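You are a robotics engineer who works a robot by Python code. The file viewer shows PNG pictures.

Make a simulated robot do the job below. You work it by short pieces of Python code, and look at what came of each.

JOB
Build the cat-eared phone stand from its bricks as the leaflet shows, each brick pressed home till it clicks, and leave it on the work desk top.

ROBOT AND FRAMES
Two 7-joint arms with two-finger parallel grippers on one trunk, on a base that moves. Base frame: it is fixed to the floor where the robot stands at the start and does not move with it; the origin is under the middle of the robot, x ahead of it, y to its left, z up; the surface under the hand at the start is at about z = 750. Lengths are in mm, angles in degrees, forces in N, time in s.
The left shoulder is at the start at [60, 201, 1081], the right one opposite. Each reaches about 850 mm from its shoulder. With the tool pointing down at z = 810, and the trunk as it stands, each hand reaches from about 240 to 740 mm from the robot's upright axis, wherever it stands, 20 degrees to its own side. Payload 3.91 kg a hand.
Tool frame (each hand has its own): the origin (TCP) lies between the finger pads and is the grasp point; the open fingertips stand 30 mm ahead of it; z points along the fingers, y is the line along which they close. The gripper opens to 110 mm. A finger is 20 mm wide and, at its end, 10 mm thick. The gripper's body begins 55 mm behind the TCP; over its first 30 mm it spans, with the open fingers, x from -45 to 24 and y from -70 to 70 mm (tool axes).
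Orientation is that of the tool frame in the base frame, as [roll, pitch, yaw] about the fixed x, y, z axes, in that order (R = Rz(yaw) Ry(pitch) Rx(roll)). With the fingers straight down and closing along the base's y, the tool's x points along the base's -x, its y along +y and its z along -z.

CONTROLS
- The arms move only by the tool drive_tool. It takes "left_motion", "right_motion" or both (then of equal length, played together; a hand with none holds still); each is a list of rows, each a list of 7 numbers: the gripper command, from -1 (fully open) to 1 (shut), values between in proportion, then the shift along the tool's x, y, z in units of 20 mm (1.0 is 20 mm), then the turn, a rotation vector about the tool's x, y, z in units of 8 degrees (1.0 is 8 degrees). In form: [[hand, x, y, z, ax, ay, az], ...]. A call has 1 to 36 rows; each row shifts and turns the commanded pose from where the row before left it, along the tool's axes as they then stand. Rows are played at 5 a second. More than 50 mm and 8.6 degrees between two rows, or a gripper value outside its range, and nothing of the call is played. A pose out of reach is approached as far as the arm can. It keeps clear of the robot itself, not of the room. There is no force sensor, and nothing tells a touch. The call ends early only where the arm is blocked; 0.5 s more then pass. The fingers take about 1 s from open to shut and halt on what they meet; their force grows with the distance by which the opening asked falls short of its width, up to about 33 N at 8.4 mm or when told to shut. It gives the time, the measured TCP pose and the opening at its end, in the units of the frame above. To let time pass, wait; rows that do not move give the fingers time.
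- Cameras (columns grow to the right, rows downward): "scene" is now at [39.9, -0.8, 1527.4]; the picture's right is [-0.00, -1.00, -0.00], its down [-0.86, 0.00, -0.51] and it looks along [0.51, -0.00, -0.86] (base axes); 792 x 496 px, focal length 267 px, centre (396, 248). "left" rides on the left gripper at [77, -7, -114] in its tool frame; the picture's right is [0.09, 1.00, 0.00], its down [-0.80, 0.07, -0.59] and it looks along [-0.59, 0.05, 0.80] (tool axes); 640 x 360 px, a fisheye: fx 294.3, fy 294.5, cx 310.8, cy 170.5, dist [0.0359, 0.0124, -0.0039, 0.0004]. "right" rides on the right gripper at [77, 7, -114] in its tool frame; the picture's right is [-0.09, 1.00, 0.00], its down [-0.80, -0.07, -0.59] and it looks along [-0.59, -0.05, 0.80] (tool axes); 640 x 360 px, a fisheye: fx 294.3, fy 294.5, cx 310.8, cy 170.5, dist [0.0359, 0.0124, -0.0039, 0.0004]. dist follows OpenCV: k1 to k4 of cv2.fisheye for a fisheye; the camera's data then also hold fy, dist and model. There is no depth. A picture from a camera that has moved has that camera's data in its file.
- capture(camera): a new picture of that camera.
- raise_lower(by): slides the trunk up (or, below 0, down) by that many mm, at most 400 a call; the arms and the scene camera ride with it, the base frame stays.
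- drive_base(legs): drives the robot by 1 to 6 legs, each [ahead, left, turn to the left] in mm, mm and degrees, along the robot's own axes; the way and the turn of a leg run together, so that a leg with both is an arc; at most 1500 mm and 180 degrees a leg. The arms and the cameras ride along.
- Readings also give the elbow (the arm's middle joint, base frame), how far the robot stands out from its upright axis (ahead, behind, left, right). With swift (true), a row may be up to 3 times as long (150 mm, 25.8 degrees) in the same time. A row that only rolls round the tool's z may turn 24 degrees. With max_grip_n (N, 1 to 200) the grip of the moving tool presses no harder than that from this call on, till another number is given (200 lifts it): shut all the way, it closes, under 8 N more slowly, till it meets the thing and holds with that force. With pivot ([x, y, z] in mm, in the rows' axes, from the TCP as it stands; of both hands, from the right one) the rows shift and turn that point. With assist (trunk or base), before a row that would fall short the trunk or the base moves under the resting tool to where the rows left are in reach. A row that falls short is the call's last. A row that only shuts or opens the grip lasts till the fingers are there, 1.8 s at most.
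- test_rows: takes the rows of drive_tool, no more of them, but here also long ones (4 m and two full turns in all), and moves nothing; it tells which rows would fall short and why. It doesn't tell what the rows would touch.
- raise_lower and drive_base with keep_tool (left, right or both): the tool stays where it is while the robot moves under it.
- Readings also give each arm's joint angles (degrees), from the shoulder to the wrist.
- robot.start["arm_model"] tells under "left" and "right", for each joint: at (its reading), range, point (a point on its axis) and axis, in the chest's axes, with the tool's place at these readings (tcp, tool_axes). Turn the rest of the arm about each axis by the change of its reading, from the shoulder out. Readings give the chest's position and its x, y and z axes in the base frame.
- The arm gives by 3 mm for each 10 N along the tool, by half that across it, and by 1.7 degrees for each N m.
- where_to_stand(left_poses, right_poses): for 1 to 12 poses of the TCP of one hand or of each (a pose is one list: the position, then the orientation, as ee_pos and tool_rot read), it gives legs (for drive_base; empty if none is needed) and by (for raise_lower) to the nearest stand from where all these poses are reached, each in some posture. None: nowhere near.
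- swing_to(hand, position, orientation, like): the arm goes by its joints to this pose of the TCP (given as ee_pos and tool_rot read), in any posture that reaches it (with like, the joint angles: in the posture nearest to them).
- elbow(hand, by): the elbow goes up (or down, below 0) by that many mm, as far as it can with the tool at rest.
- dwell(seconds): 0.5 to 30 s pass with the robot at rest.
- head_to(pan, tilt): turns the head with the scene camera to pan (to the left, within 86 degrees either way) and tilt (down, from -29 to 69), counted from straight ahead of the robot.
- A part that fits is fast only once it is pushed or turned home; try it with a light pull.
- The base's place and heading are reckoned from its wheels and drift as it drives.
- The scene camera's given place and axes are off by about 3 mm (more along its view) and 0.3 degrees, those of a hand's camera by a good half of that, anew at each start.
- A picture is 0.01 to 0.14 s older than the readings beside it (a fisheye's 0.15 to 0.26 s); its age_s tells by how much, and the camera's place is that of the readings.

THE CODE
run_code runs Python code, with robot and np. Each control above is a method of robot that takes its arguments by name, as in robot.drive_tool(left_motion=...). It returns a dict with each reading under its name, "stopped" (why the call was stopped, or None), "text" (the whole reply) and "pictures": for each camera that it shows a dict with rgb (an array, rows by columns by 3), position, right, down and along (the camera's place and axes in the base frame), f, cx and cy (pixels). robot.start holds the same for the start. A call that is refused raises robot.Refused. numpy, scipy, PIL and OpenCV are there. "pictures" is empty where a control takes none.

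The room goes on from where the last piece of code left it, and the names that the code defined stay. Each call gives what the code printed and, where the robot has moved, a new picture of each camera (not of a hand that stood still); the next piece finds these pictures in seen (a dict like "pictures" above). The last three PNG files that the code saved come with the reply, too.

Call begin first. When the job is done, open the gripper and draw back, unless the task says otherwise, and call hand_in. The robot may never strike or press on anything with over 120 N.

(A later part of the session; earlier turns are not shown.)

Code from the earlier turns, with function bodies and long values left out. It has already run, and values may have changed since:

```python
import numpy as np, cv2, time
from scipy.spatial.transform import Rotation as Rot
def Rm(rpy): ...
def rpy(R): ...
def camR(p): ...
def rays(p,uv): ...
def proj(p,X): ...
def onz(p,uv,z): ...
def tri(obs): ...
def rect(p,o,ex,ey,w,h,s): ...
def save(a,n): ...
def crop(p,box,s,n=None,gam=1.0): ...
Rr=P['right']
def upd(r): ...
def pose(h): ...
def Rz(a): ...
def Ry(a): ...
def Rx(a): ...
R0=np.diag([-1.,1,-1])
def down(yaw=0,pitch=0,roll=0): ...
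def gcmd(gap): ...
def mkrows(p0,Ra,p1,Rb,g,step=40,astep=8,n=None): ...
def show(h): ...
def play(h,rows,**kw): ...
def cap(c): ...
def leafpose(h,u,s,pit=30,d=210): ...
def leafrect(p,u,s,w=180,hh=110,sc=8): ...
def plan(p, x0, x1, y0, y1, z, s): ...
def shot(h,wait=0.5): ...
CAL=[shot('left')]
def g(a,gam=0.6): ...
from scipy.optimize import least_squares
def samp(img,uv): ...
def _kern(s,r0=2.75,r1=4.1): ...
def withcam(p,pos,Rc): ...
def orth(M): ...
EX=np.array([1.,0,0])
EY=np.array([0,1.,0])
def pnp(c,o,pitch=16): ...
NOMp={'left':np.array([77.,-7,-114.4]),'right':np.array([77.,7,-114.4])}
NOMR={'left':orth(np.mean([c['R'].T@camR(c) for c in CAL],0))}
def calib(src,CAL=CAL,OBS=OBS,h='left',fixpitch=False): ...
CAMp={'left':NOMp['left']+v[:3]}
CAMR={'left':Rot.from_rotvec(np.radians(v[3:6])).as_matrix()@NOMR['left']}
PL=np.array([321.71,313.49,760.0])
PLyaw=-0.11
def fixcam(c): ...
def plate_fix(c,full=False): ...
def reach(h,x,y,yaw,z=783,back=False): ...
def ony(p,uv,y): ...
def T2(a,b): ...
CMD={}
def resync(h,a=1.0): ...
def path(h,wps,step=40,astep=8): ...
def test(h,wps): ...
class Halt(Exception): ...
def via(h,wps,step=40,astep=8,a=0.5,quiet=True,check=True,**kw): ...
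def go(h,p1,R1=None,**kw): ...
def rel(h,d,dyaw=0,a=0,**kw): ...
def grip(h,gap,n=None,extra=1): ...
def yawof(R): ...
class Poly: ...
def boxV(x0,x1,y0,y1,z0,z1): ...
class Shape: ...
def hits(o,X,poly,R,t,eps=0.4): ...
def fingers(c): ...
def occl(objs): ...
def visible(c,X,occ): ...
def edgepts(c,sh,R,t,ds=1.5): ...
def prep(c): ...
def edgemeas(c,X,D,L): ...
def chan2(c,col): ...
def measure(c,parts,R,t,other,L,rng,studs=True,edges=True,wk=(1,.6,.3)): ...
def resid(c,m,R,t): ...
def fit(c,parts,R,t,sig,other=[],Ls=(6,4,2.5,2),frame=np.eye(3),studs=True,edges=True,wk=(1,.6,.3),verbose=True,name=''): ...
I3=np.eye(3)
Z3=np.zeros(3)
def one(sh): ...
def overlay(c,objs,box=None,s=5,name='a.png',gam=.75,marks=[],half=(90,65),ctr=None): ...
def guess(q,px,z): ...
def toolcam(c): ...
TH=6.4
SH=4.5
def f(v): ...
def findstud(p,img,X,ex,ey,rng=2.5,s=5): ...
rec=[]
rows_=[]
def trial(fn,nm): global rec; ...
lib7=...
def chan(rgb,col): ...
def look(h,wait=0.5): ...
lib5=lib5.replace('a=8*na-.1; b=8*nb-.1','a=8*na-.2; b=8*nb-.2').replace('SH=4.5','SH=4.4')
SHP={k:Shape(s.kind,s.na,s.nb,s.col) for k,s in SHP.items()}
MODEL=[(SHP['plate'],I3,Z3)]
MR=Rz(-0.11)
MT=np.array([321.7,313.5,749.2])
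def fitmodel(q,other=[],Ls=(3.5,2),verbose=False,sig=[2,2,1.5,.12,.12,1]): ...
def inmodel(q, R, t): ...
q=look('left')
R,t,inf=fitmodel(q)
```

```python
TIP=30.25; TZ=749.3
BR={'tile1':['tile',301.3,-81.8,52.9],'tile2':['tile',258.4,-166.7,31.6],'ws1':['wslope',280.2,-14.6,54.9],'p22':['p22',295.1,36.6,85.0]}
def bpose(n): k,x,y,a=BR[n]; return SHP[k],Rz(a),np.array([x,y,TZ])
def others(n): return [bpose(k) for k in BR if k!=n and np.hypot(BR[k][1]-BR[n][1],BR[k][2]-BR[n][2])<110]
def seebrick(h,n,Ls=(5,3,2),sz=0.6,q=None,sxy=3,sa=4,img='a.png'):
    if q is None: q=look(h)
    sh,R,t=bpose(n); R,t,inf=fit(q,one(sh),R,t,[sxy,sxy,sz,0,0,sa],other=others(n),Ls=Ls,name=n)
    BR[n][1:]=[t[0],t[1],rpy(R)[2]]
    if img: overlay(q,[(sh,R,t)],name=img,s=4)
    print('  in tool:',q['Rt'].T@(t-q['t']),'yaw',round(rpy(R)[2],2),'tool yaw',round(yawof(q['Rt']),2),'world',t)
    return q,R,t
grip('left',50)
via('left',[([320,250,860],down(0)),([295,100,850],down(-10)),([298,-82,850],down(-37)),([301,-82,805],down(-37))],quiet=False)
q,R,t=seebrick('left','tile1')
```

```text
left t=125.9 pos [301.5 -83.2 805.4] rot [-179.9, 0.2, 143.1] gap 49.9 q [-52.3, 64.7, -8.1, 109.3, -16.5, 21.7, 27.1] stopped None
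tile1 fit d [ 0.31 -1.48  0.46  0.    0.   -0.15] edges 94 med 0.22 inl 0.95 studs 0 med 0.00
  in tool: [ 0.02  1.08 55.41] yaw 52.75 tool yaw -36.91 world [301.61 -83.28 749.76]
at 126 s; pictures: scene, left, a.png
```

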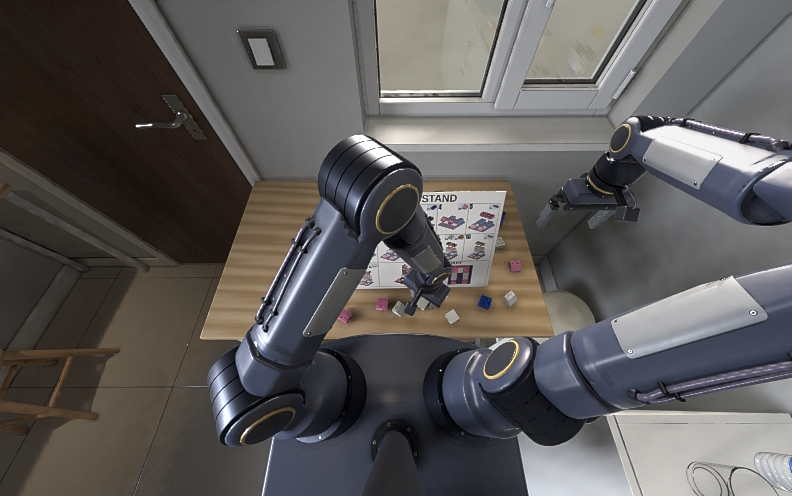

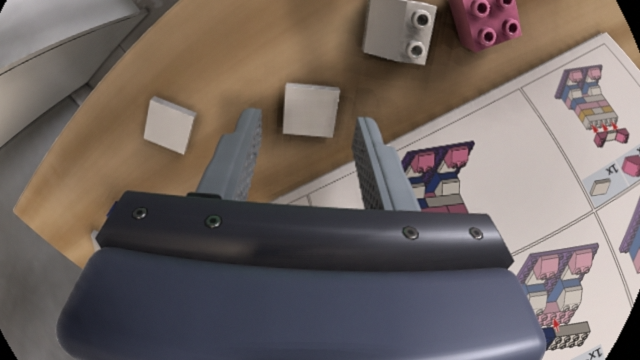

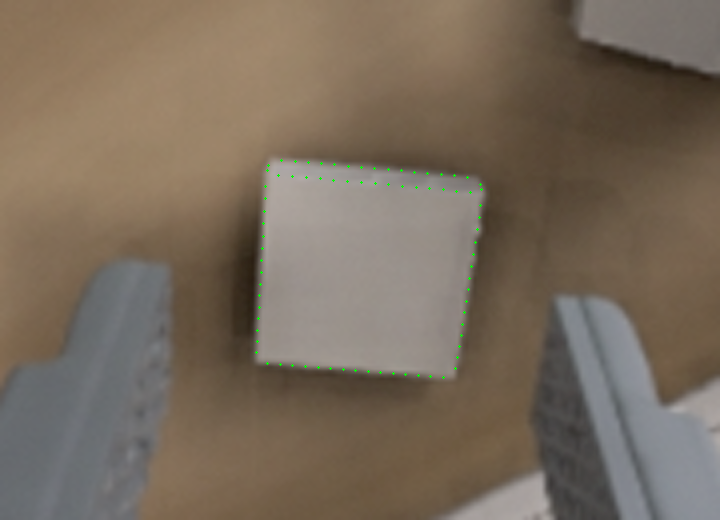

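```python
def center_on(h,q,R,t,z,sym=90,off=(0,0),**kw):
    # move so that the tool stands over the brick, by the relative offset seen
    da=(rpy(R)[2]-yawof(q['Rt'])+sym/2)%sym-sym/2
    d=t-q['t']; p,C=CMD[h]; tgt=p+d+Rz(yawof(C)+da)@[off[0],off[1],0]; tgt[2]=z
    go(h,tgt,Rz(da)@C,a=0,step=kw.get('step',12),check=False)
center_on('left',q,R,t,TZ+TIP+2.6)
q,R,t=seebrick('left','tile1',img=None); print(q['t'],CMD['left'][0])
print(grip('left',0,200,extra=2))
q,R,t=seebrick('left','tile1',img=None); print(q['t'])
rel('left',[0,0,40],step=15)
def inhand(q,sh,Rh,th,sig=[1.5,.5,1,0,1.5,1],Ls=(4,2.5,2),img='a.png'):
    tc=toolcam(q); R,t,inf=fit(tc,one(sh),Rh,th,sig,Ls=Ls,name='held',wk=(1,.6,1))
    if img: overlay(tc,[(sh,R,t)],name=img,s=6,half=(70,55))
    print('  held at',t,'rot',np.degrees(Rot.from_matrix(R@Rh.T).as_rotvec())); return R,t
def snapR(R): return np.round(R)
Rh=snapR(q['Rt'].T@R); th=q['Rt'].T@(t-q['t'])
q=look('left'); Rh2,th2=inhand(q,SHP['tile'],Rh,th)
```

```text
tile1 fit d [ 0.36  1.5   0.33  0.    0.   -0.16] edges 98 med 0.14 inl 0.91 studs 0 med 0.00
  in tool: [-0.08  0.43 32.16] yaw 52.6 tool yaw -37.36 world [301.97 -81.78 749.63]
[301.57 -82.02 781.79] [301.98 -81.92 782.15]
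30.9
tile1 fit d [-0.62 -1.42  0.1   0.    0.    0.23] edges 64 med 0.17 inl 0.86 studs 0 med 0.00
  in tool: [-0.88  0.09 33.27] yaw 52.83 tool yaw -37.36 world [301.35 -83.2  749.4 ]
[300.6  -82.77 782.67]
held fit d [ 0.23 -0.05 -0.34  0.    0.11 -0.01] edges 65 med 0.11 inl 0.97 studs 0 med 0.00
  held at [-0.64  0.04 32.93] rot [ 0.    0.11 -0.01]
at 131 s; pictures: scene, left, a.png
```

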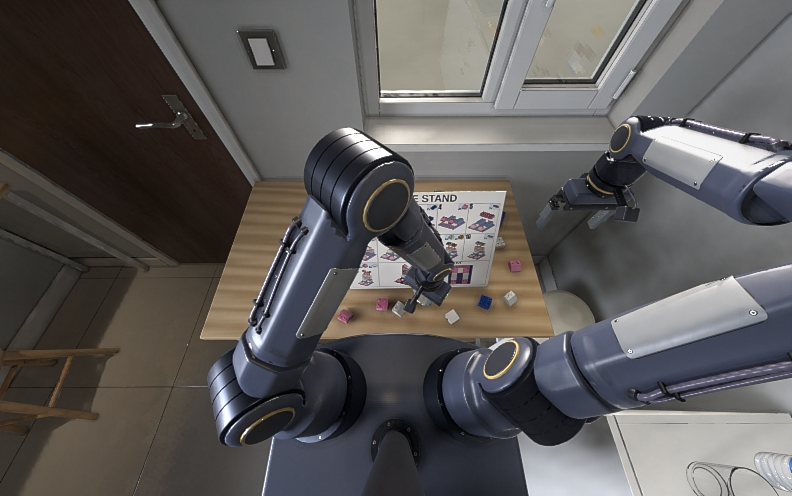

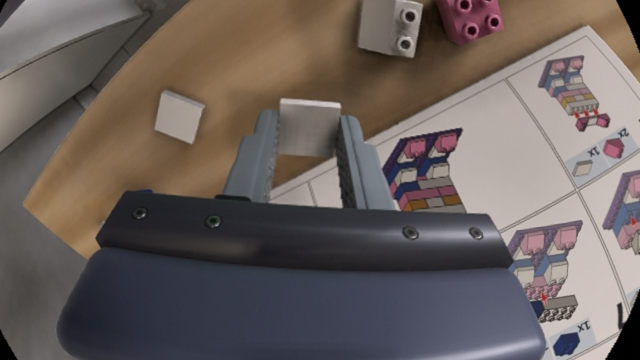

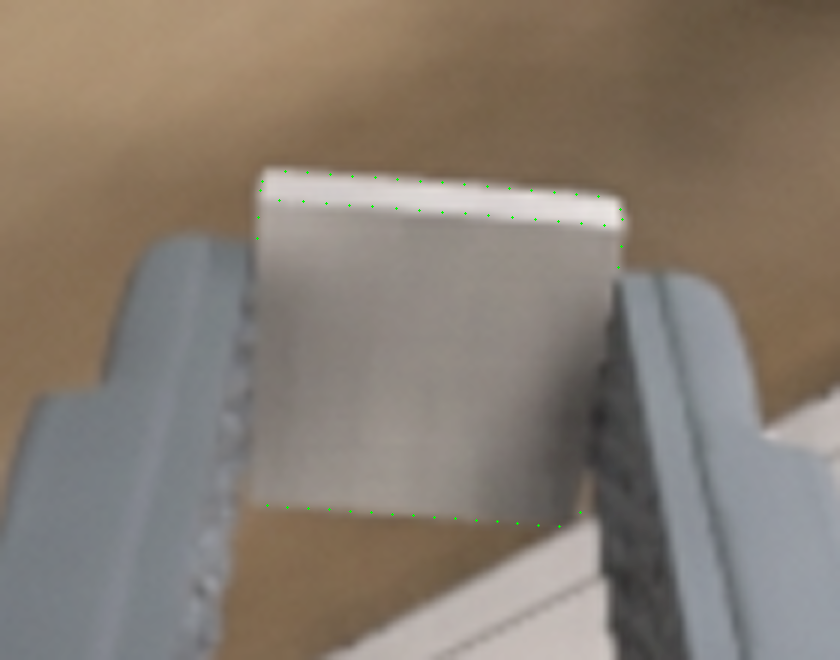

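```python
lib8=r'''
HELD={}
def heldworld(q):
    sh,Rh,th=HELD[q['hand']]; return sh,q['Rt']@Rh,q['t']+q['Rt']@th
def relerr(h,tgt,refit=True,Ls=(3.5,2),wait=0.5,tag=''):
    """tgt=(Rl,tl) in the model's frame; gives the held brick's offset from it"""
    global MR,MT
    q=look(h,wait); sh,Rh,th=HELD[h]
    if refit:
        R2,t2,inf=fit(toolcam(q),one(sh),Rh,th,[.7,.3,.5,.3,.7,.3],Ls=(2.5,2),verbose=False,wk=(1,.6,.8)); dh=t2-th; dp=np.degrees(Rot.from_matrix(R2@Rh.T).as_rotvec())
        if refit=='keep': HELD[h]=(sh,R2,t2)
    else: dh=dp=np.zeros(3)
    hw=heldworld(q); R,t,inf=fitmodel(q,other=[hw],Ls=Ls)
    MT=np.array([t[0],t[1],TZ]); MR=Rz(rpy(R)[2])
    e=R.T@(hw[2]-t)-tgt[1]; er=np.degrees(Rot.from_matrix(R.T@hw[1]@tgt[0].T).as_rotvec())
    over=q['t'][2]-CMD[h][0][2]
    print('%s err'%tag,e,'rot',er,'| over %.1f'%over,'slip',dh,'%.1f'%dp[1],'| st %d %.2f ed %.2f'%(inf['ns'],inf['s'],inf['e']),'M',t[:2],'%.2f'%rpy(R)[2])
    relerr.q=q; relerr.M=(R,t)
    return e,er
def showplace(name='a.png',s=5,half=(110,75)):
    q=relerr.q; R,t=relerr.M; objs=[(sh,R@Rl,t+R@tl) for sh,Rl,tl in MODEL]
    if HELD.get(q['hand']): objs=[heldworld(q)]+objs
    overlay(q,objs,name=name,s=s,half=half,ctr=q['t']+q['Rt']@[8,0,30])
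def correct(h,e,er,z=None,tilt=True,gain=1.0,step=10):
    p,C=CMD[h]; d=-gain*(MR@np.array([e[0],e[1],0])); d[2]=0 if z is None else z-e[2]
    w=-np.radians(MR@np.array([er[0]*tilt,er[1]*tilt,er[2]])); dR=Rot.from_rotvec(w).as_matrix()
    piv=C@HELD[h][2]
    go(h,p+d+piv-dR@piv,dR@C,a=0,check=False,step=step)
def hover(h,tgt,dz):
    sh,Rh,th=HELD[h]; Rt=MR@tgt[0]@Rh.T; return MT+MR@(tgt[1]+[0,0,dz])-Rt@th,Rt
'''
open('lib8.py','w').write(lib8); exec(lib8)
HELD['left']=(SHP['tile'],Rh2,th2)
print(rpy(down(0)@Rh2))
tgt=(Rz(90),np.array([-16.,32,TH]))
p1,R1=hover('left',tgt,12)
via('left',[([298,-82,850],down(-37)),([295,100,850],down(-10)),(p1+[0,0,40],R1),(p1,R1)],quiet=False)
e,er=relerr('left',tgt); correct('left',e,er,z=7)
e,er=relerr('left',tgt); showplace()
```

```text
[ 0.11 -0.   90.01]
left t=134.9 pos [303.  345.8 801.2] rot [179.9, 0.3, 179.5] gap 30.9 q [14.5, 37.2, -22.5, 127.2, -28.1, 7.6, -4.4] stopped None
 err [-1.09  0.27 12.47] rot [ 0.25 -0.08 -0.39] | over 0.7 slip [ 0.07  0.01 -0.12] -0.1 | st 29 0.07 ed 0.75 M [320.57 313.75] -0.10
 err [-0.08 -0.29  6.85] rot [-0.03  0.01  0.3 ] | over 0.7 slip [ 0.07  0.02 -0.16] -0.2 | st 29 0.08 ed 0.81 M [321.37 313.18] -0.03
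at 137 s; pictures: scene, left, a.png
```

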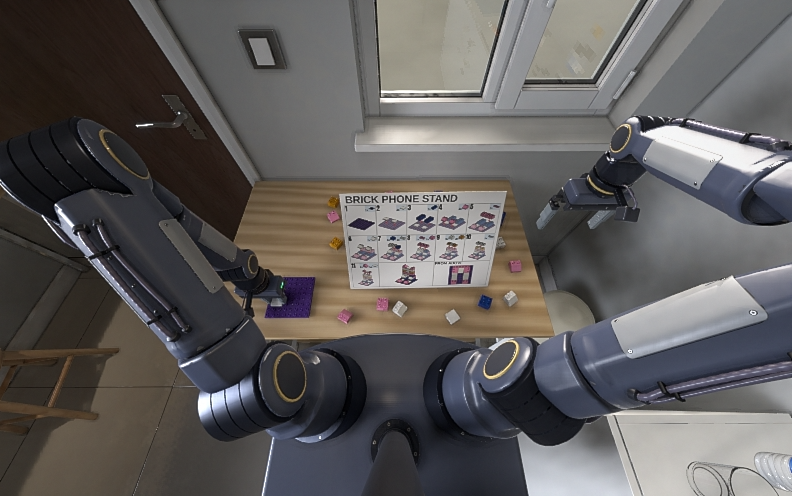

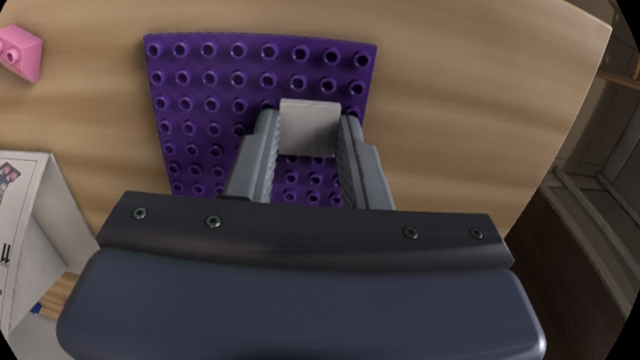

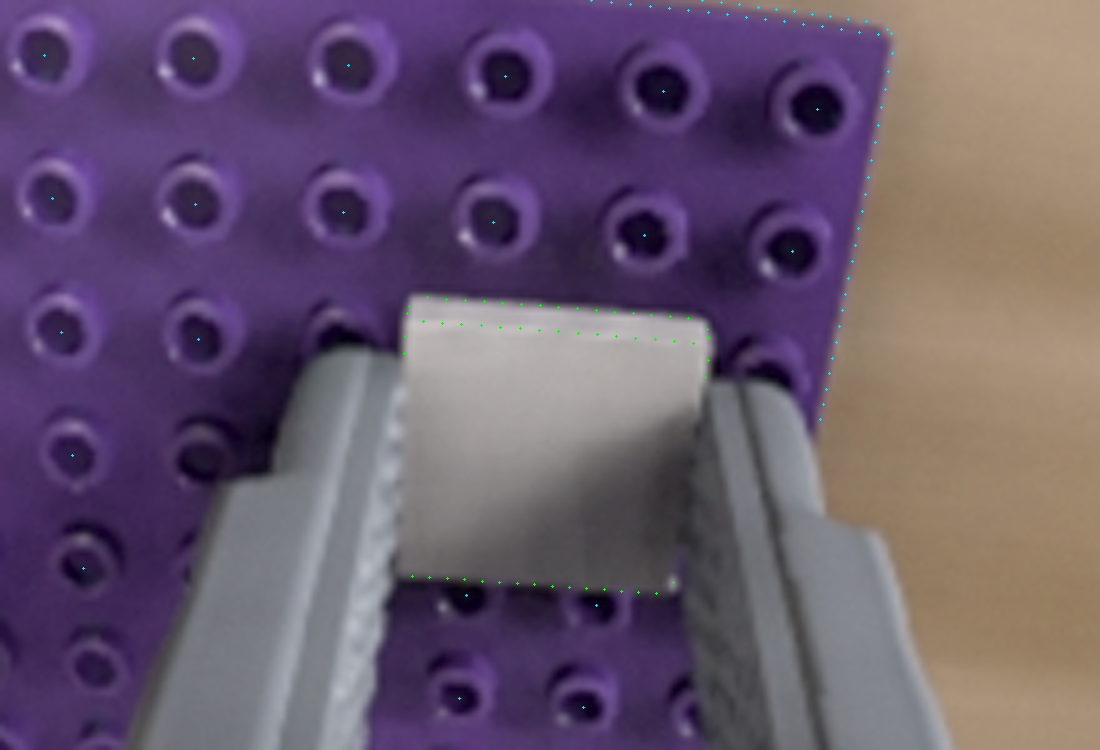

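```python
correct('left',e,er,z=5.3)
e,er=relerr('left',tgt)
for i in range(3):
    if max(abs(e[:2]))<0.4: break
    correct('left',e,er,z=5.3,tilt=False); e,er=relerr('left',tgt)
for i in range(4):
    rel('left',[0,0,-1.5]); e,er=relerr('left',tgt)
showplace()
```

```text
err [-0.41  0.63  5.04] rot [-0.05  0.08 -0.22] | over 0.1 slip [ 0.07  0.01 -0.13] -0.1 | st 30 0.08 ed 0.79 M [321.79 313.52] -0.09
 err [ 0.36 -0.44  5.53] rot [-0.04  0.09  0.32] | over 0.8 slip [ 0.07  0.02 -0.14] -0.1 | st 29 0.08 ed 0.81 M [321.17 313.4 ] -0.08
 err [ 0.16 -0.52  5.08] rot [-0.01  0.15 -0.2 ] | over 0.7 slip [ 0.08  0.01 -0.13] -0.1 | st 29 0.08 ed 0.79 M [321.78 312.98] -0.06
 err [ 0.15 -0.54  5.09] rot [-0.03  0.15 -0.21] | over 0.5 slip [ 0.07  0.02 -0.13] -0.1 | st 29 0.08 ed 0.80 M [321.79 312.99] -0.06
 err [ 0.39 -0.08  3.64] rot [-0.02  0.18 -0.06] | over -0.2 slip [ 0.08  0.01 -0.13] -0.2 | st 31 0.07 ed 0.76 M [321.62 314.14] -0.16
 err [ 0.37 -0.05  3.13] rot [-0.01  0.3   0.04] | over 0.9 slip [ 0.07  0.01 -0.16] -0.2 | st 31 0.08 ed 0.76 M [321.87 314.48] -0.26
 err [ 0.37 -0.09  2.75] rot [0.03 0.17 0.02] | over 2.1 slip [ 0.08  0.01 -0.13] -0.2 | st 27 0.07 ed 0.77 M [322.36 313.72] -0.28
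 err [ 0.41 -0.1   2.32] rot [0.06 0.34 0.01] | over 2.7 slip [ 0.09  0.01 -0.11] -0.2 | st 27 0.08 ed 0.77 M [321.41 313.48] -0.26
at 145 s; pictures: scene, left, a.png
```

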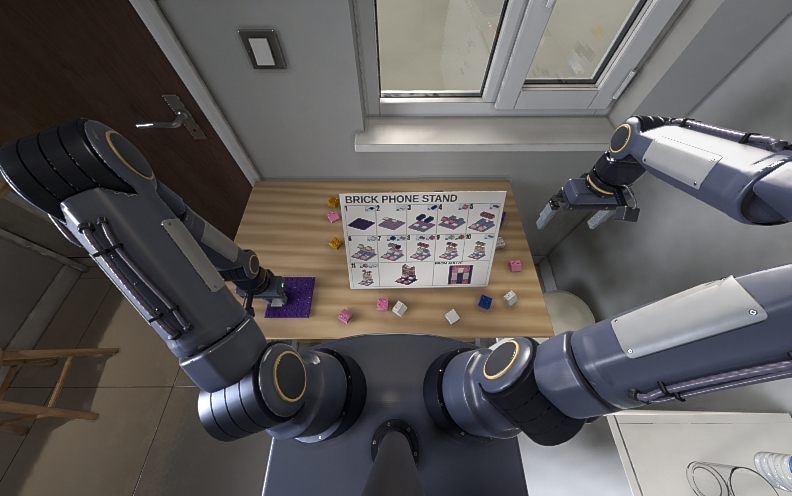

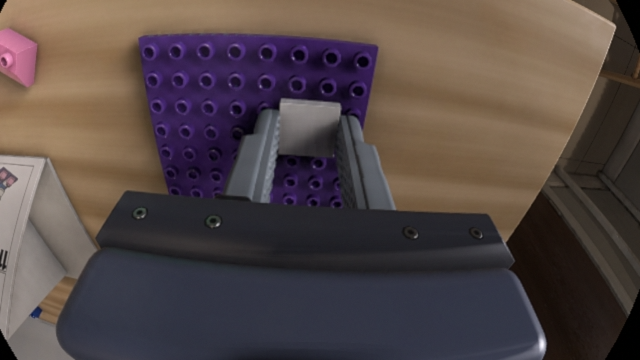

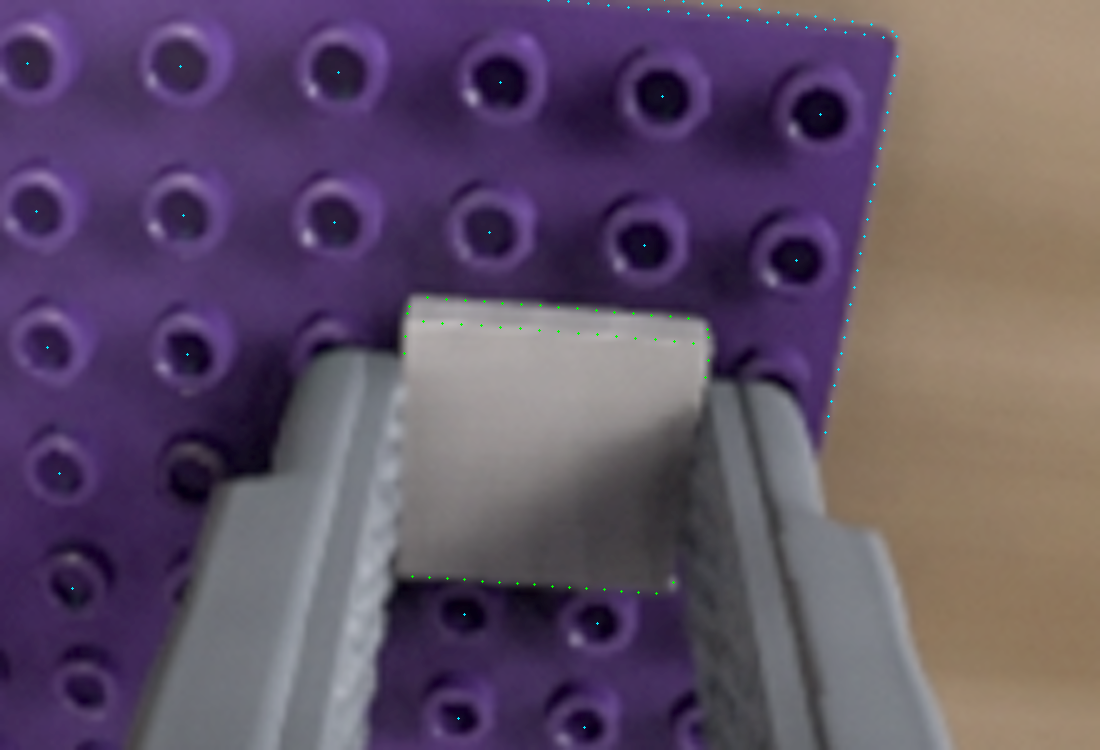

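```python
for i in range(3):
    rel('left',[0,0,-1.5]); e,er=relerr('left',tgt)
rel('left',[0,0,5]); e,er=relerr('left',tgt)
grip('left',44); H=HELD.pop('left')
rel('left',[0,0,14],step=10)
def seeplaced(h,sh,tgt,sig=[.3,.3,1.5,1.5,1.5,.3],z0=0,img='a.png',q=None):
    global MR,MT
    if q is None: q=look(h)
    R,t,inf=fitmodel(q,other=[(sh,MR@tgt[0],MT+MR@tgt[1])]); MT=np.array([t[0],t[1],TZ]); MR=Rz(rpy(R)[2])
    W=[(s_,R@a,t+R@b) for s_,a,b in MODEL]
    R2,t2,inf=fit(q,one(sh),R@tgt[0],t+R@(tgt[1]+[0,0,z0]),sig,other=W,Ls=(4,2.5,2),verbose=False,wk=(1,.6,.2))
    e=R.T@(t2-t)-tgt[1]; er=np.degrees(Rot.from_matrix(R.T@R2@tgt[0].T).as_rotvec())
    print('placed err',e,'rot',er,'ed %d %.2f st %d %.2f'%(inf['ne'],inf['e'],inf['ns'],inf['s']),'M',t,rpy(R)[2].round(2))
    if img: overlay(q,[(sh,R2,t2)]+W,name=img,s=6,half=(80,60))
    return e,er
seeplaced('left',SHP['tile'],tgt,z0=1)
```

```text
err [ 0.43 -0.1   1.66] rot [0.1  0.26 0.02] | over 2.9 slip [ 0.08  0.01 -0.15] -0.2 | st 27 0.05 ed 0.83 M [320.75 314.16] -0.28
 err [ 0.44 -0.1   1.67] rot [0.09 0.19 0.02] | over 4.4 slip [ 0.08  0.01 -0.15] -0.2 | st 27 0.07 ed 0.82 M [320.79 314.17] -0.28
 err [ 0.43 -0.1   1.71] rot [0.11 0.17 0.02] | over 5.9 slip [ 0.08  0.01 -0.14] -0.2 | st 27 0.07 ed 0.81 M [320.77 314.16] -0.29
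 err [ 0.45 -0.1   1.67] rot [0.09 0.17 0.02] | over 0.9 slip [ 0.08  0.01 -0.16] -0.3 | st 27 0.06 ed 0.86 M [320.75 314.16] -0.28
placed err [-0.02 -0.08  2.55] rot [ 0.16 -0.25  0.  ] ed 99 0.17 st 0 0.00 M [320.92 313.45 750.17] -0.36
at 150 s; pictures: scene, left, a.png
```

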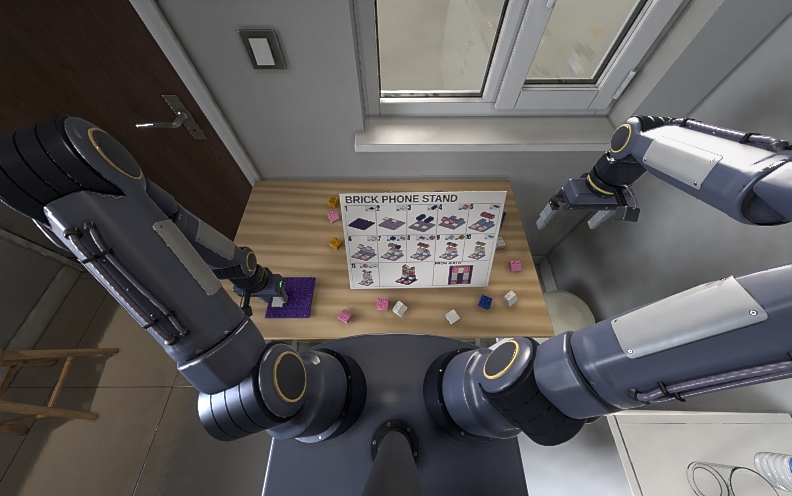

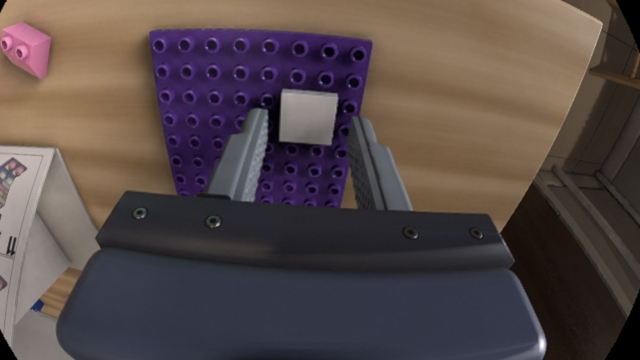

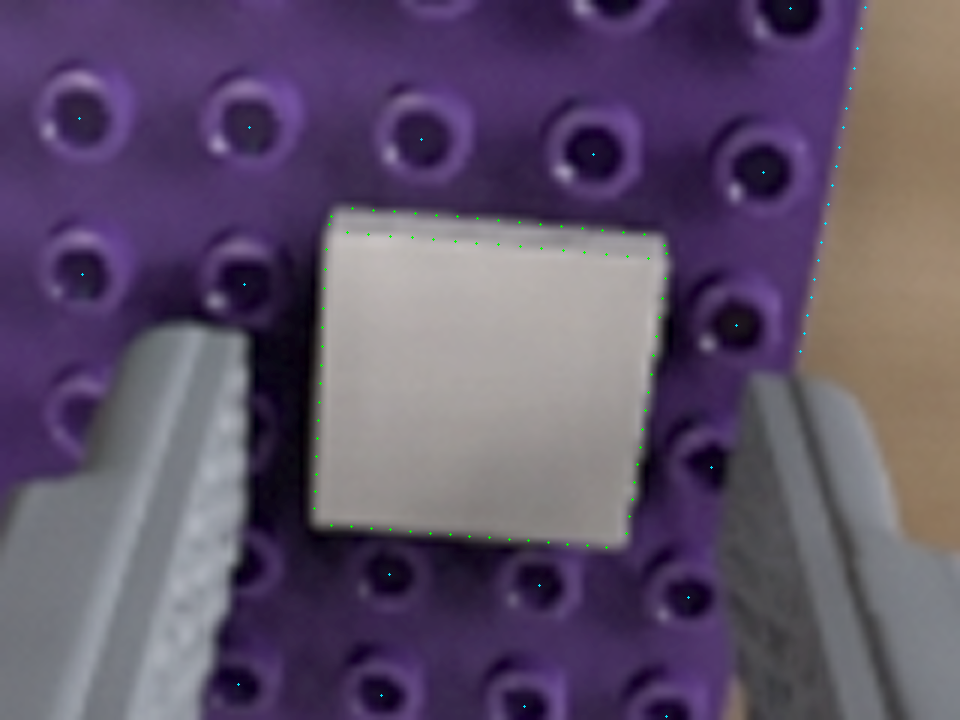

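```python
lib9=r'''
def tiperr(h,pt,other=[],tag='tip'):
    global MR,MT
    q=look(h); R,t,inf=fitmodel(q,other=other); MT=np.array([t[0],t[1],TZ]); MR=Rz(rpy(R)[2])
    e=R.T@(q['t']+q['Rt']@[0,0,TIP]-t)-pt; relerr.q=q; relerr.M=(R,t)
    print(tag,e,'| over %.1f'%(q['t'][2]-CMD[h][0][2]),'| st %d %.2f'%(inf['ns'],inf['s']),'M',t[:2],'%.2f'%rpy(R)[2]); return e
def press(h,pt,steps,other=[],clear=7,up=12):
    pt=np.array(pt,float); p,C=CMD[h]; C=down(yawof(C))
    go(h,MT+MR@pt+[0,0,TIP+clear],C,step=15,a=.3)
    e=tiperr(h,pt,other); d=-MR@np.array([e[0],e[1],0]); z=e[2]; out=[]
    for s in steps:
        rel(h,d+[0,0,s-z],step=2.5); z=s; d=np.zeros(3); e=tiperr(h,pt,other,'  cmd %.0f'%s); out.append(e[2])
    if up is not None: rel(h,[0,0,up-z],step=8)
    return out
'''
open('lib9.py','w').write(lib9); exec(lib9)
grip('left',0)
oth=[(SHP['tile'],MR@tgt[0],MT+MR@tgt[1])]
press('left',[-16,32,12.8],[1,-1,-3,-5,-7,-9,-11,-2],other=oth)
grip('left',50)
seeplaced('left',SHP['tile'],tgt,z0=0)
```

```text
tip [-0.6   0.11  8.47] | over 1.1 | st 34 0.07 M [321.47 312.42] -0.31
  cmd 1 [ 0.48 -0.12  2.  ] | over 2.3 | st 34 0.09 M [320.71 312.21] -0.31
  cmd -1 [ 0.43 -0.1   1.38] | over 3.8 | st 34 0.10 M [321.43 312.87] -0.35
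  cmd -3 [ 0.44 -0.14  0.09] | over 5.1 | st 34 0.07 M [320.68 312.58] -0.35
  cmd -5 [ 0.45 -0.16  0.03] | over 6.7 | st 34 0.07 M [321.1  312.68] -0.34
  cmd -7 [ 0.47 -0.15 -0.05] | over 8.1 | st 34 0.09 M [320.81 312.42] -0.32
  cmd -9 [ 0.46 -0.14 -0.11] | over 10.0 | st 34 0.08 M [320.87 312.35] -0.34
  cmd -11 [ 0.46 -0.14 -0.12] | over 12.0 | st 34 0.08 M [320.88 312.39] -0.33
  cmd -2 [ 0.47 -0.12  0.14] | over 3.8 | st 34 0.07 M [320.71 312.81] -0.38
placed err [-0.09 -0.08  0.75] rot [ 0.09 -0.08  0.03] ed 99 0.13 st 0 0.00 M [320.4  312.92 749.54] -0.34
at 164 s; pictures: scene, left, a.png
```

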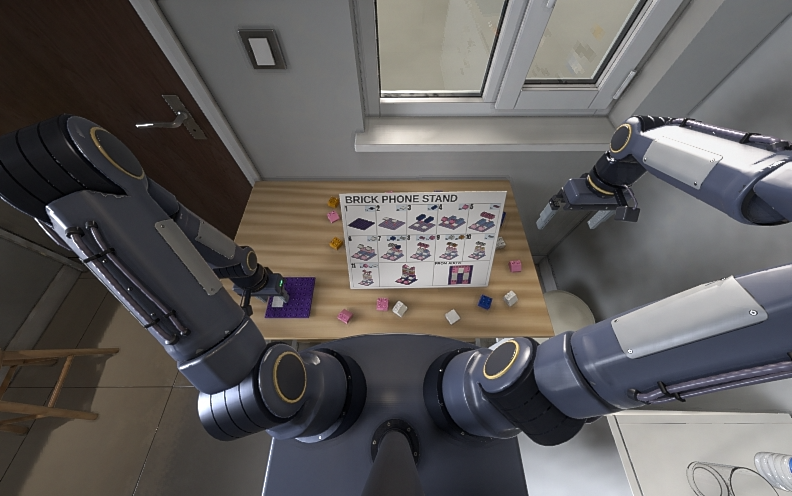

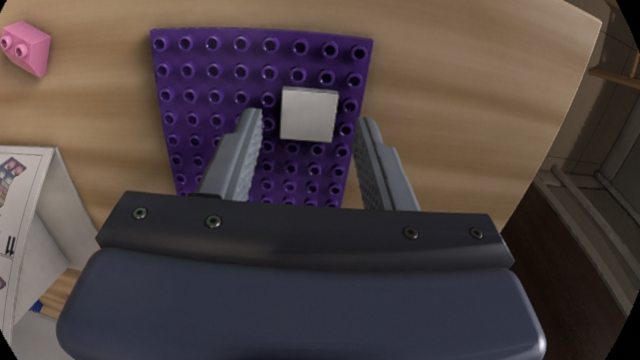

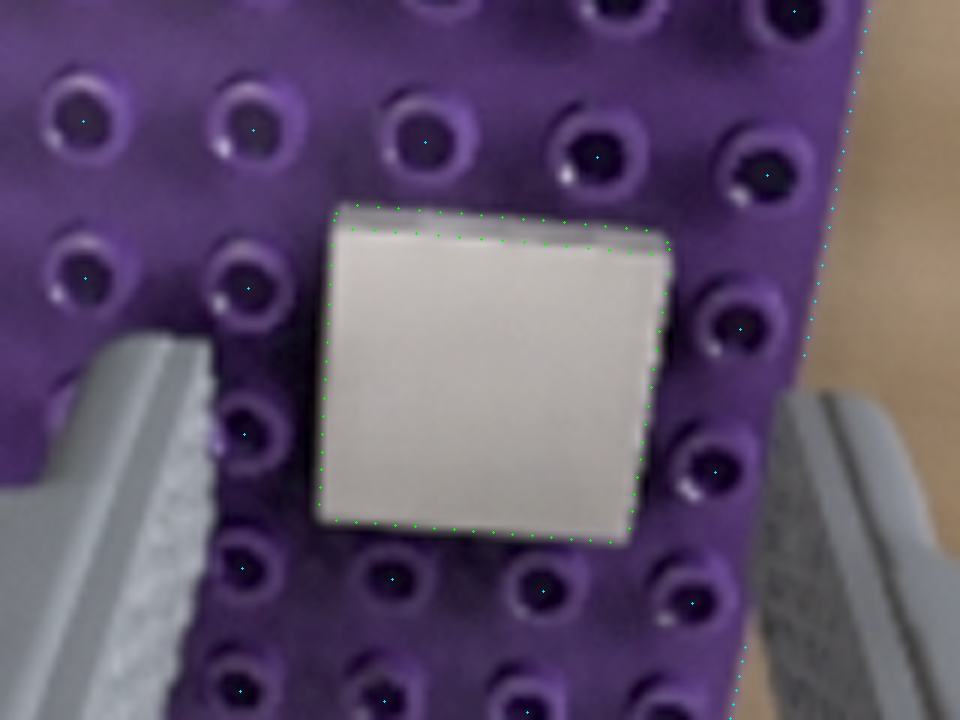

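```python
MODEL.append((SHP['tile'],tgt[0],tgt[1])); BR.pop('tile1')
BR.update({'b22':['b22',300,-266,-20],'ws2':['wslope',311,-342,0]})
go('left',[340,340,900],down(0))
cR=shot('right'); NOMR['right']=orth(np.mean([cR['R'].T@camR(cR),Rm(robot.start['right_tool_rot']).T@camR(Rr)],0)); print(NOMR['right'].T, NOMR['left'].T)
M_=np.diag([1,-1,1.]); NOMR['right']=M_@NOMR['left']@np.diag([-1,1,1.]); print(NOMR['right'].T)
CAMp['right']=NOMp['right'].copy(); CAMR['right']=NOMR['right'].copy()
resync('right')
via('right',[([330,-330,900],down(-10)),([300,-260,850],down(-20))],quiet=False)
cR=shot('right'); 
cl=CAL[3]
a=[crop(cl,(185,90,235,150),8,gam=.7),crop(cl,(385,105,435,165),8,gam=.7),crop(cR,(185,105,235,165),8,gam=.7),crop(cR,(390,90,440,150),8,gam=.7)]
save(np.hstack(a),'a.png')
```

```text
[[-0.09  1.    0.  ]
 [-0.8  -0.07 -0.59]
 [-0.59 -0.05  0.8 ]] [[ 0.09  1.   -0.  ]
 [-0.8   0.07 -0.59]
 [-0.59  0.05  0.8 ]]
[[-0.09  1.    0.  ]
 [-0.8  -0.07 -0.59]
 [-0.59 -0.05  0.8 ]]
right t=167.6 pos [ 300.4 -261.7  849. ] rot [-179.7, 0.0, 160.2] gap 110.2 q [16.0, 28.8, 1.1, 135.4, -63.9, 22.5, 65.8] stopped None
at 168 s; pictures: scene, right, left, a.png
```

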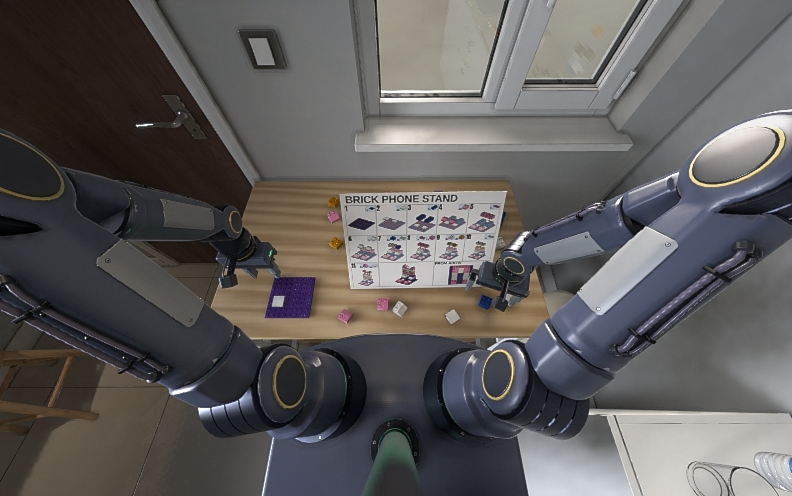

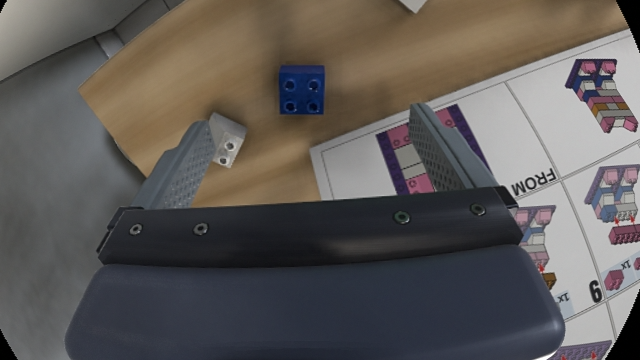

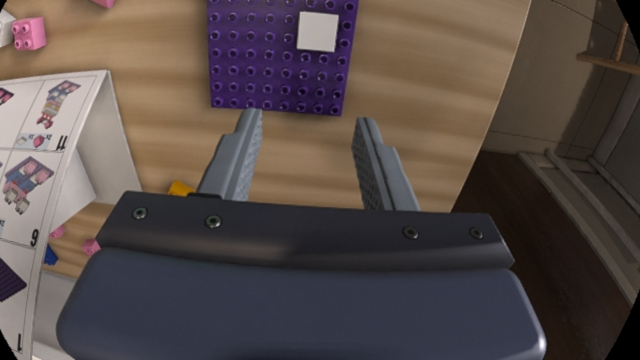

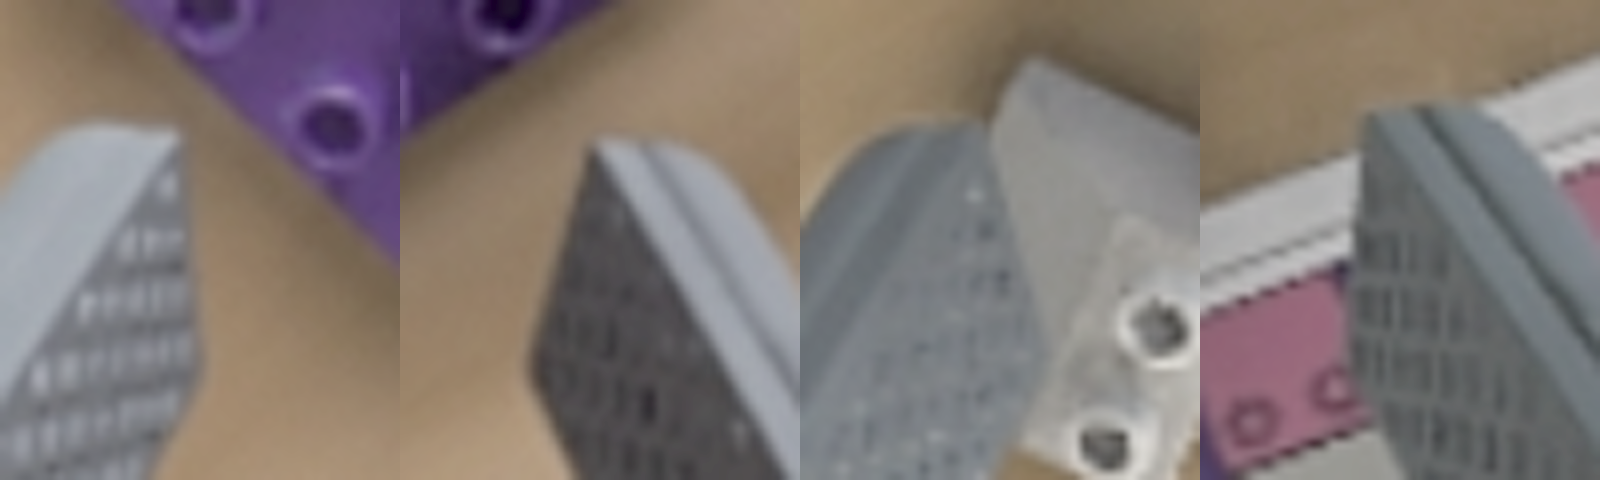

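```python
tc=toolcam(cl)
Xf=onz(tc,np.array([(207.6,106.5),(210.5,137.3),(409,122.8),(401,151.3)])-.5,30)
d=rays(tc,[(139.5,213.5),(213,221.5),(411,232.5),(476.5,233)]); Xs=CAMp['left']+d*((24-CAMp['left'][0])/d[:,0])[:,None]
print(Xf,Xs)
U=np.vstack([np.array([(208.1,120.3),(215.9,150.6),(410.6,104),(408.5,134.4)])-.5,[(135.5,229.5),(200.5,229),(402.5,217),(478,209.5)]])
X=np.vstack([Xf,Xs])
f=lambda v:np.r_[((proj(withcam(cR,NOMp['right']+v[:3],Rot.from_rotvec(np.radians(v[3:])).as_matrix()@NOMR['right']),X)-U)/np.array([.4]*4+[1.5]*4)[:,None]).ravel(),v/[1.5,1.5,1.5,.2,.2,.2]]
r=least_squares(f,np.zeros(6)); print(r.x,r.fun)
CAMp['right']=NOMp['right']+r.x[:3]; CAMR['right']=Rot.from_rotvec(np.radians(r.x[3:])).as_matrix()@NOMR['right']
seebrick('right','b22',q=fixcam(cR),Ls=(8,5,3,2),img=None)
grip('right',50)
via('right',[([275,-200,850],down(-50)),([258.4,-166.7,805],down(-58.4))],quiet=False)
q,R,t=seebrick('right','tile2')
```

```text
[[  9.41 -56.    30.  ]
 [-10.21 -56.14  30.  ]
 [  9.03  56.03  30.  ]
 [-10.19  56.22  30.  ]] [[ 24.   -45.03 -65.56]
 [ 24.   -24.67 -65.49]
 [ 24.    25.07 -65.39]
 [ 24.    45.44 -65.46]]
[-2.17  0.73  1.42 -0.15 -0.08  0.14] [-0.78  0.71  1.25 -1.65  0.2   0.26 -0.52  0.87 -0.17  0.42 -0.11  0.16 -0.11 -0.14  0.26 -0.65 -1.45  0.49  0.95 -0.76 -0.4   0.72]
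b22 fit d [-0.23 -0.95 -0.11  0.    0.   -5.8 ] edges 111 med 0.28 inl 0.84 studs 4 med 0.10
  in tool: [-0.96 -5.23 99.76] yaw -25.8 tool yaw -19.74 world [ 299.77 -266.95  749.19]
right t=171.2 pos [ 258.3 -166.3  805. ] rot [-180.0, 0.1, 121.4] gap 50.3 q [0.1, 47.3, 2.8, 142.0, -110.2, 23.7, 172.4] stopped None
tile2 fit d [-0.51  0.13  0.33  0.    0.   -0.32] edges 97 med 0.16 inl 0.96 studs 0 med 0.00
  in tool: [-0.61 -1.22 55.82] yaw 31.28 tool yaw -58.56 world [ 257.89 -166.57  749.63]
at 172 s; pictures: scene, right, a.png
```

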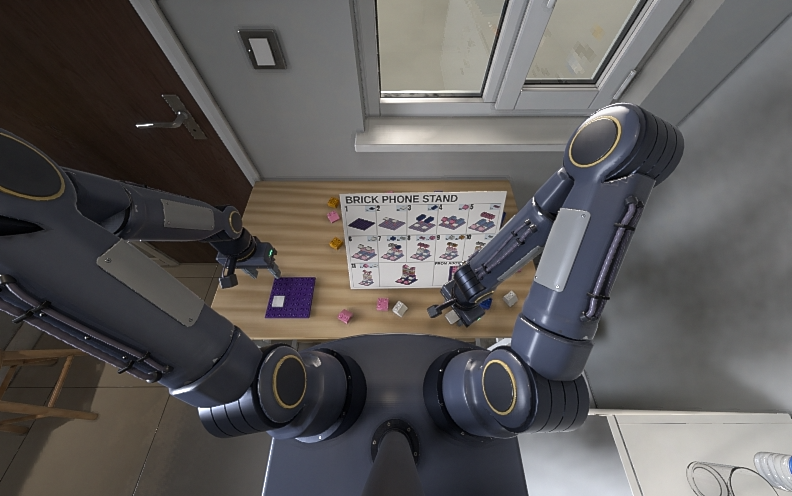

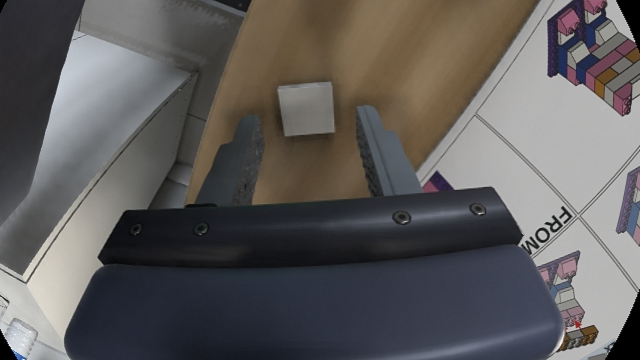

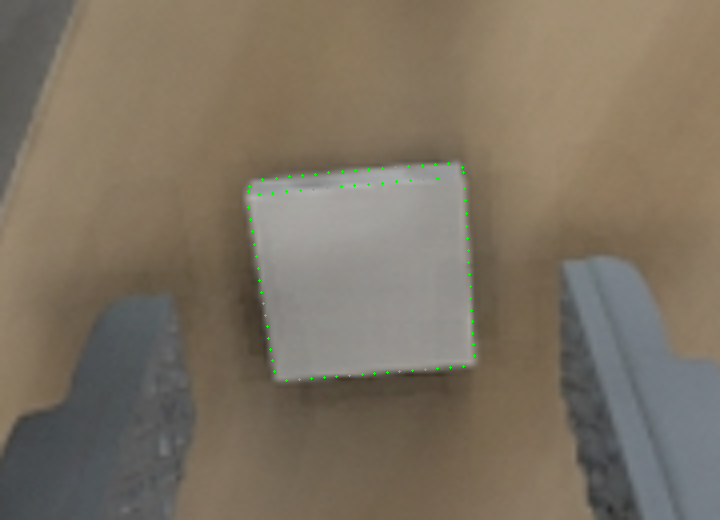

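```python
lib10=r'''
HN={}
def grab(h,n,q,R,t,hgt,sym=90,lift=40,off=(0,0),img='a.png',force=200):
    center_on(h,q,R,t,TZ+TIP+hgt,sym=sym,off=off)
    q,R,t=seebrick(h,n,img=None,Ls=(4,2.5),sxy=2,sa=2)
    d=q['Rt'].T@(t-q['t'])
    if abs(d[1])>2.5 or abs(d[0]-off[0])>2.5: raise Halt('off centre %s'%d)
    gp=grip(h,0,force,extra=2); print('gap',gp)
    Rh=np.round(q['Rt'].T@R); th=q['Rt'].T@(t-q['t']); th[1]=0
    sh=bpose(n)[0]; wid=2*abs(Rh[1]@[sh.a,sh.b,0])
    if abs(gp-wid)>3: raise Halt('gap %.1f, wanted %.1f'%(gp,wid))
    rel(h,[0,0,lift],step=15)
    q=look(h); Rh,th=inhand(q,sh,Rh,th,img=img); HELD[h]=(sh,Rh,th); HN[h]=n; BR[n+'_was']=BR[n]; BR.pop(n+'_was'); HN[h+'k']=BR.pop(n)[0]
def putdown(h,x,y,yaw,gap=50,up=60,zapp=40,dz=-0.3):
    sh,Rh,th=HELD[h]; C=down(yaw); p=np.array([x,y,TZ])-C@th
    via(h,[(p+[0,0,zapp],C)],a=.5); via(h,[(p+[0,0,6],C)],step=15,a=.3); go(h,p+[0,0,dz],C,step=4,a=0,check=False)
    grip(h,gap,extra=2); HELD.pop(h); BR[HN[h]]=[HN[h+'k'],x,y,rpy(C@Rh)[2]]
    rel(h,[0,0,up],step=20)
'''
open('lib10.py','w').write(lib10); exec(lib10)
grab('right','tile2',q,R,t,1.8)
go('right',[290,-110,825],down(-20))
putdown('right',296,-90,0)
seebrick('right','tile2',img=None)
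via('right',[([300,-200,860],down(0)),([340,-380,940],down(0))],quiet=False)
via('left',[([295,100,860],down(0)),([296,-90,850],down(0)),([296,-90,805],down(0))],quiet=False)
q,R,t=seebrick('left','tile2')
```

```text
tile2 fit d [-0.1   0.05  0.21  0.    0.    0.09] edges 99 med 0.17 inl 0.90 studs 0 med 0.00
  in tool: [ 1.25 -0.48 31.51] yaw 31.37 tool yaw -58.61 world [ 257.79 -166.53  749.51]
gap 30.8
held fit d [-0.44  0.08  0.02  0.    0.85  0.17] edges 67 med 0.15 inl 0.99 studs 0 med 0.00
  held at [ 0.81  0.08 31.53] rot [0.   0.85 0.17]
tile2 fit d [ 1.66  0.53  0.2   0.    0.   -0.11] edges 99 med 0.16 inl 0.99 studs 0 med 0.00
  in tool: [ 0.31  0.75 91.28] yaw 89.72 tool yaw -0.08 world [297.66 -89.47 749.5 ]
right t=185.1 pos [ 339.4 -382.8  937.3] rot [180.0, 0.2, 179.9] gap 49.8 q [56.6, 15.9, 32.9, 117.8, -38.1, 46.2, 0.9] stopped None
left t=188.8 pos [295.7 -89.7 805.1] rot [179.7, 0.0, -180.0] gap 49.8 q [-55.3, 65.3, -9.9, 108.6, -10.4, 22.4, 60.1] stopped None
tile2 fit d [-0.77 -0.05  0.37  0.    0.   -0.47] edges 99 med 0.18 inl 1.00 studs 0 med 0.00
  in tool: [-1.05 -0.18 55.44] yaw 89.25 tool yaw -0.07 world [296.89 -89.52 749.67]
at 189 s; pictures: scene, right, left, a.png
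```

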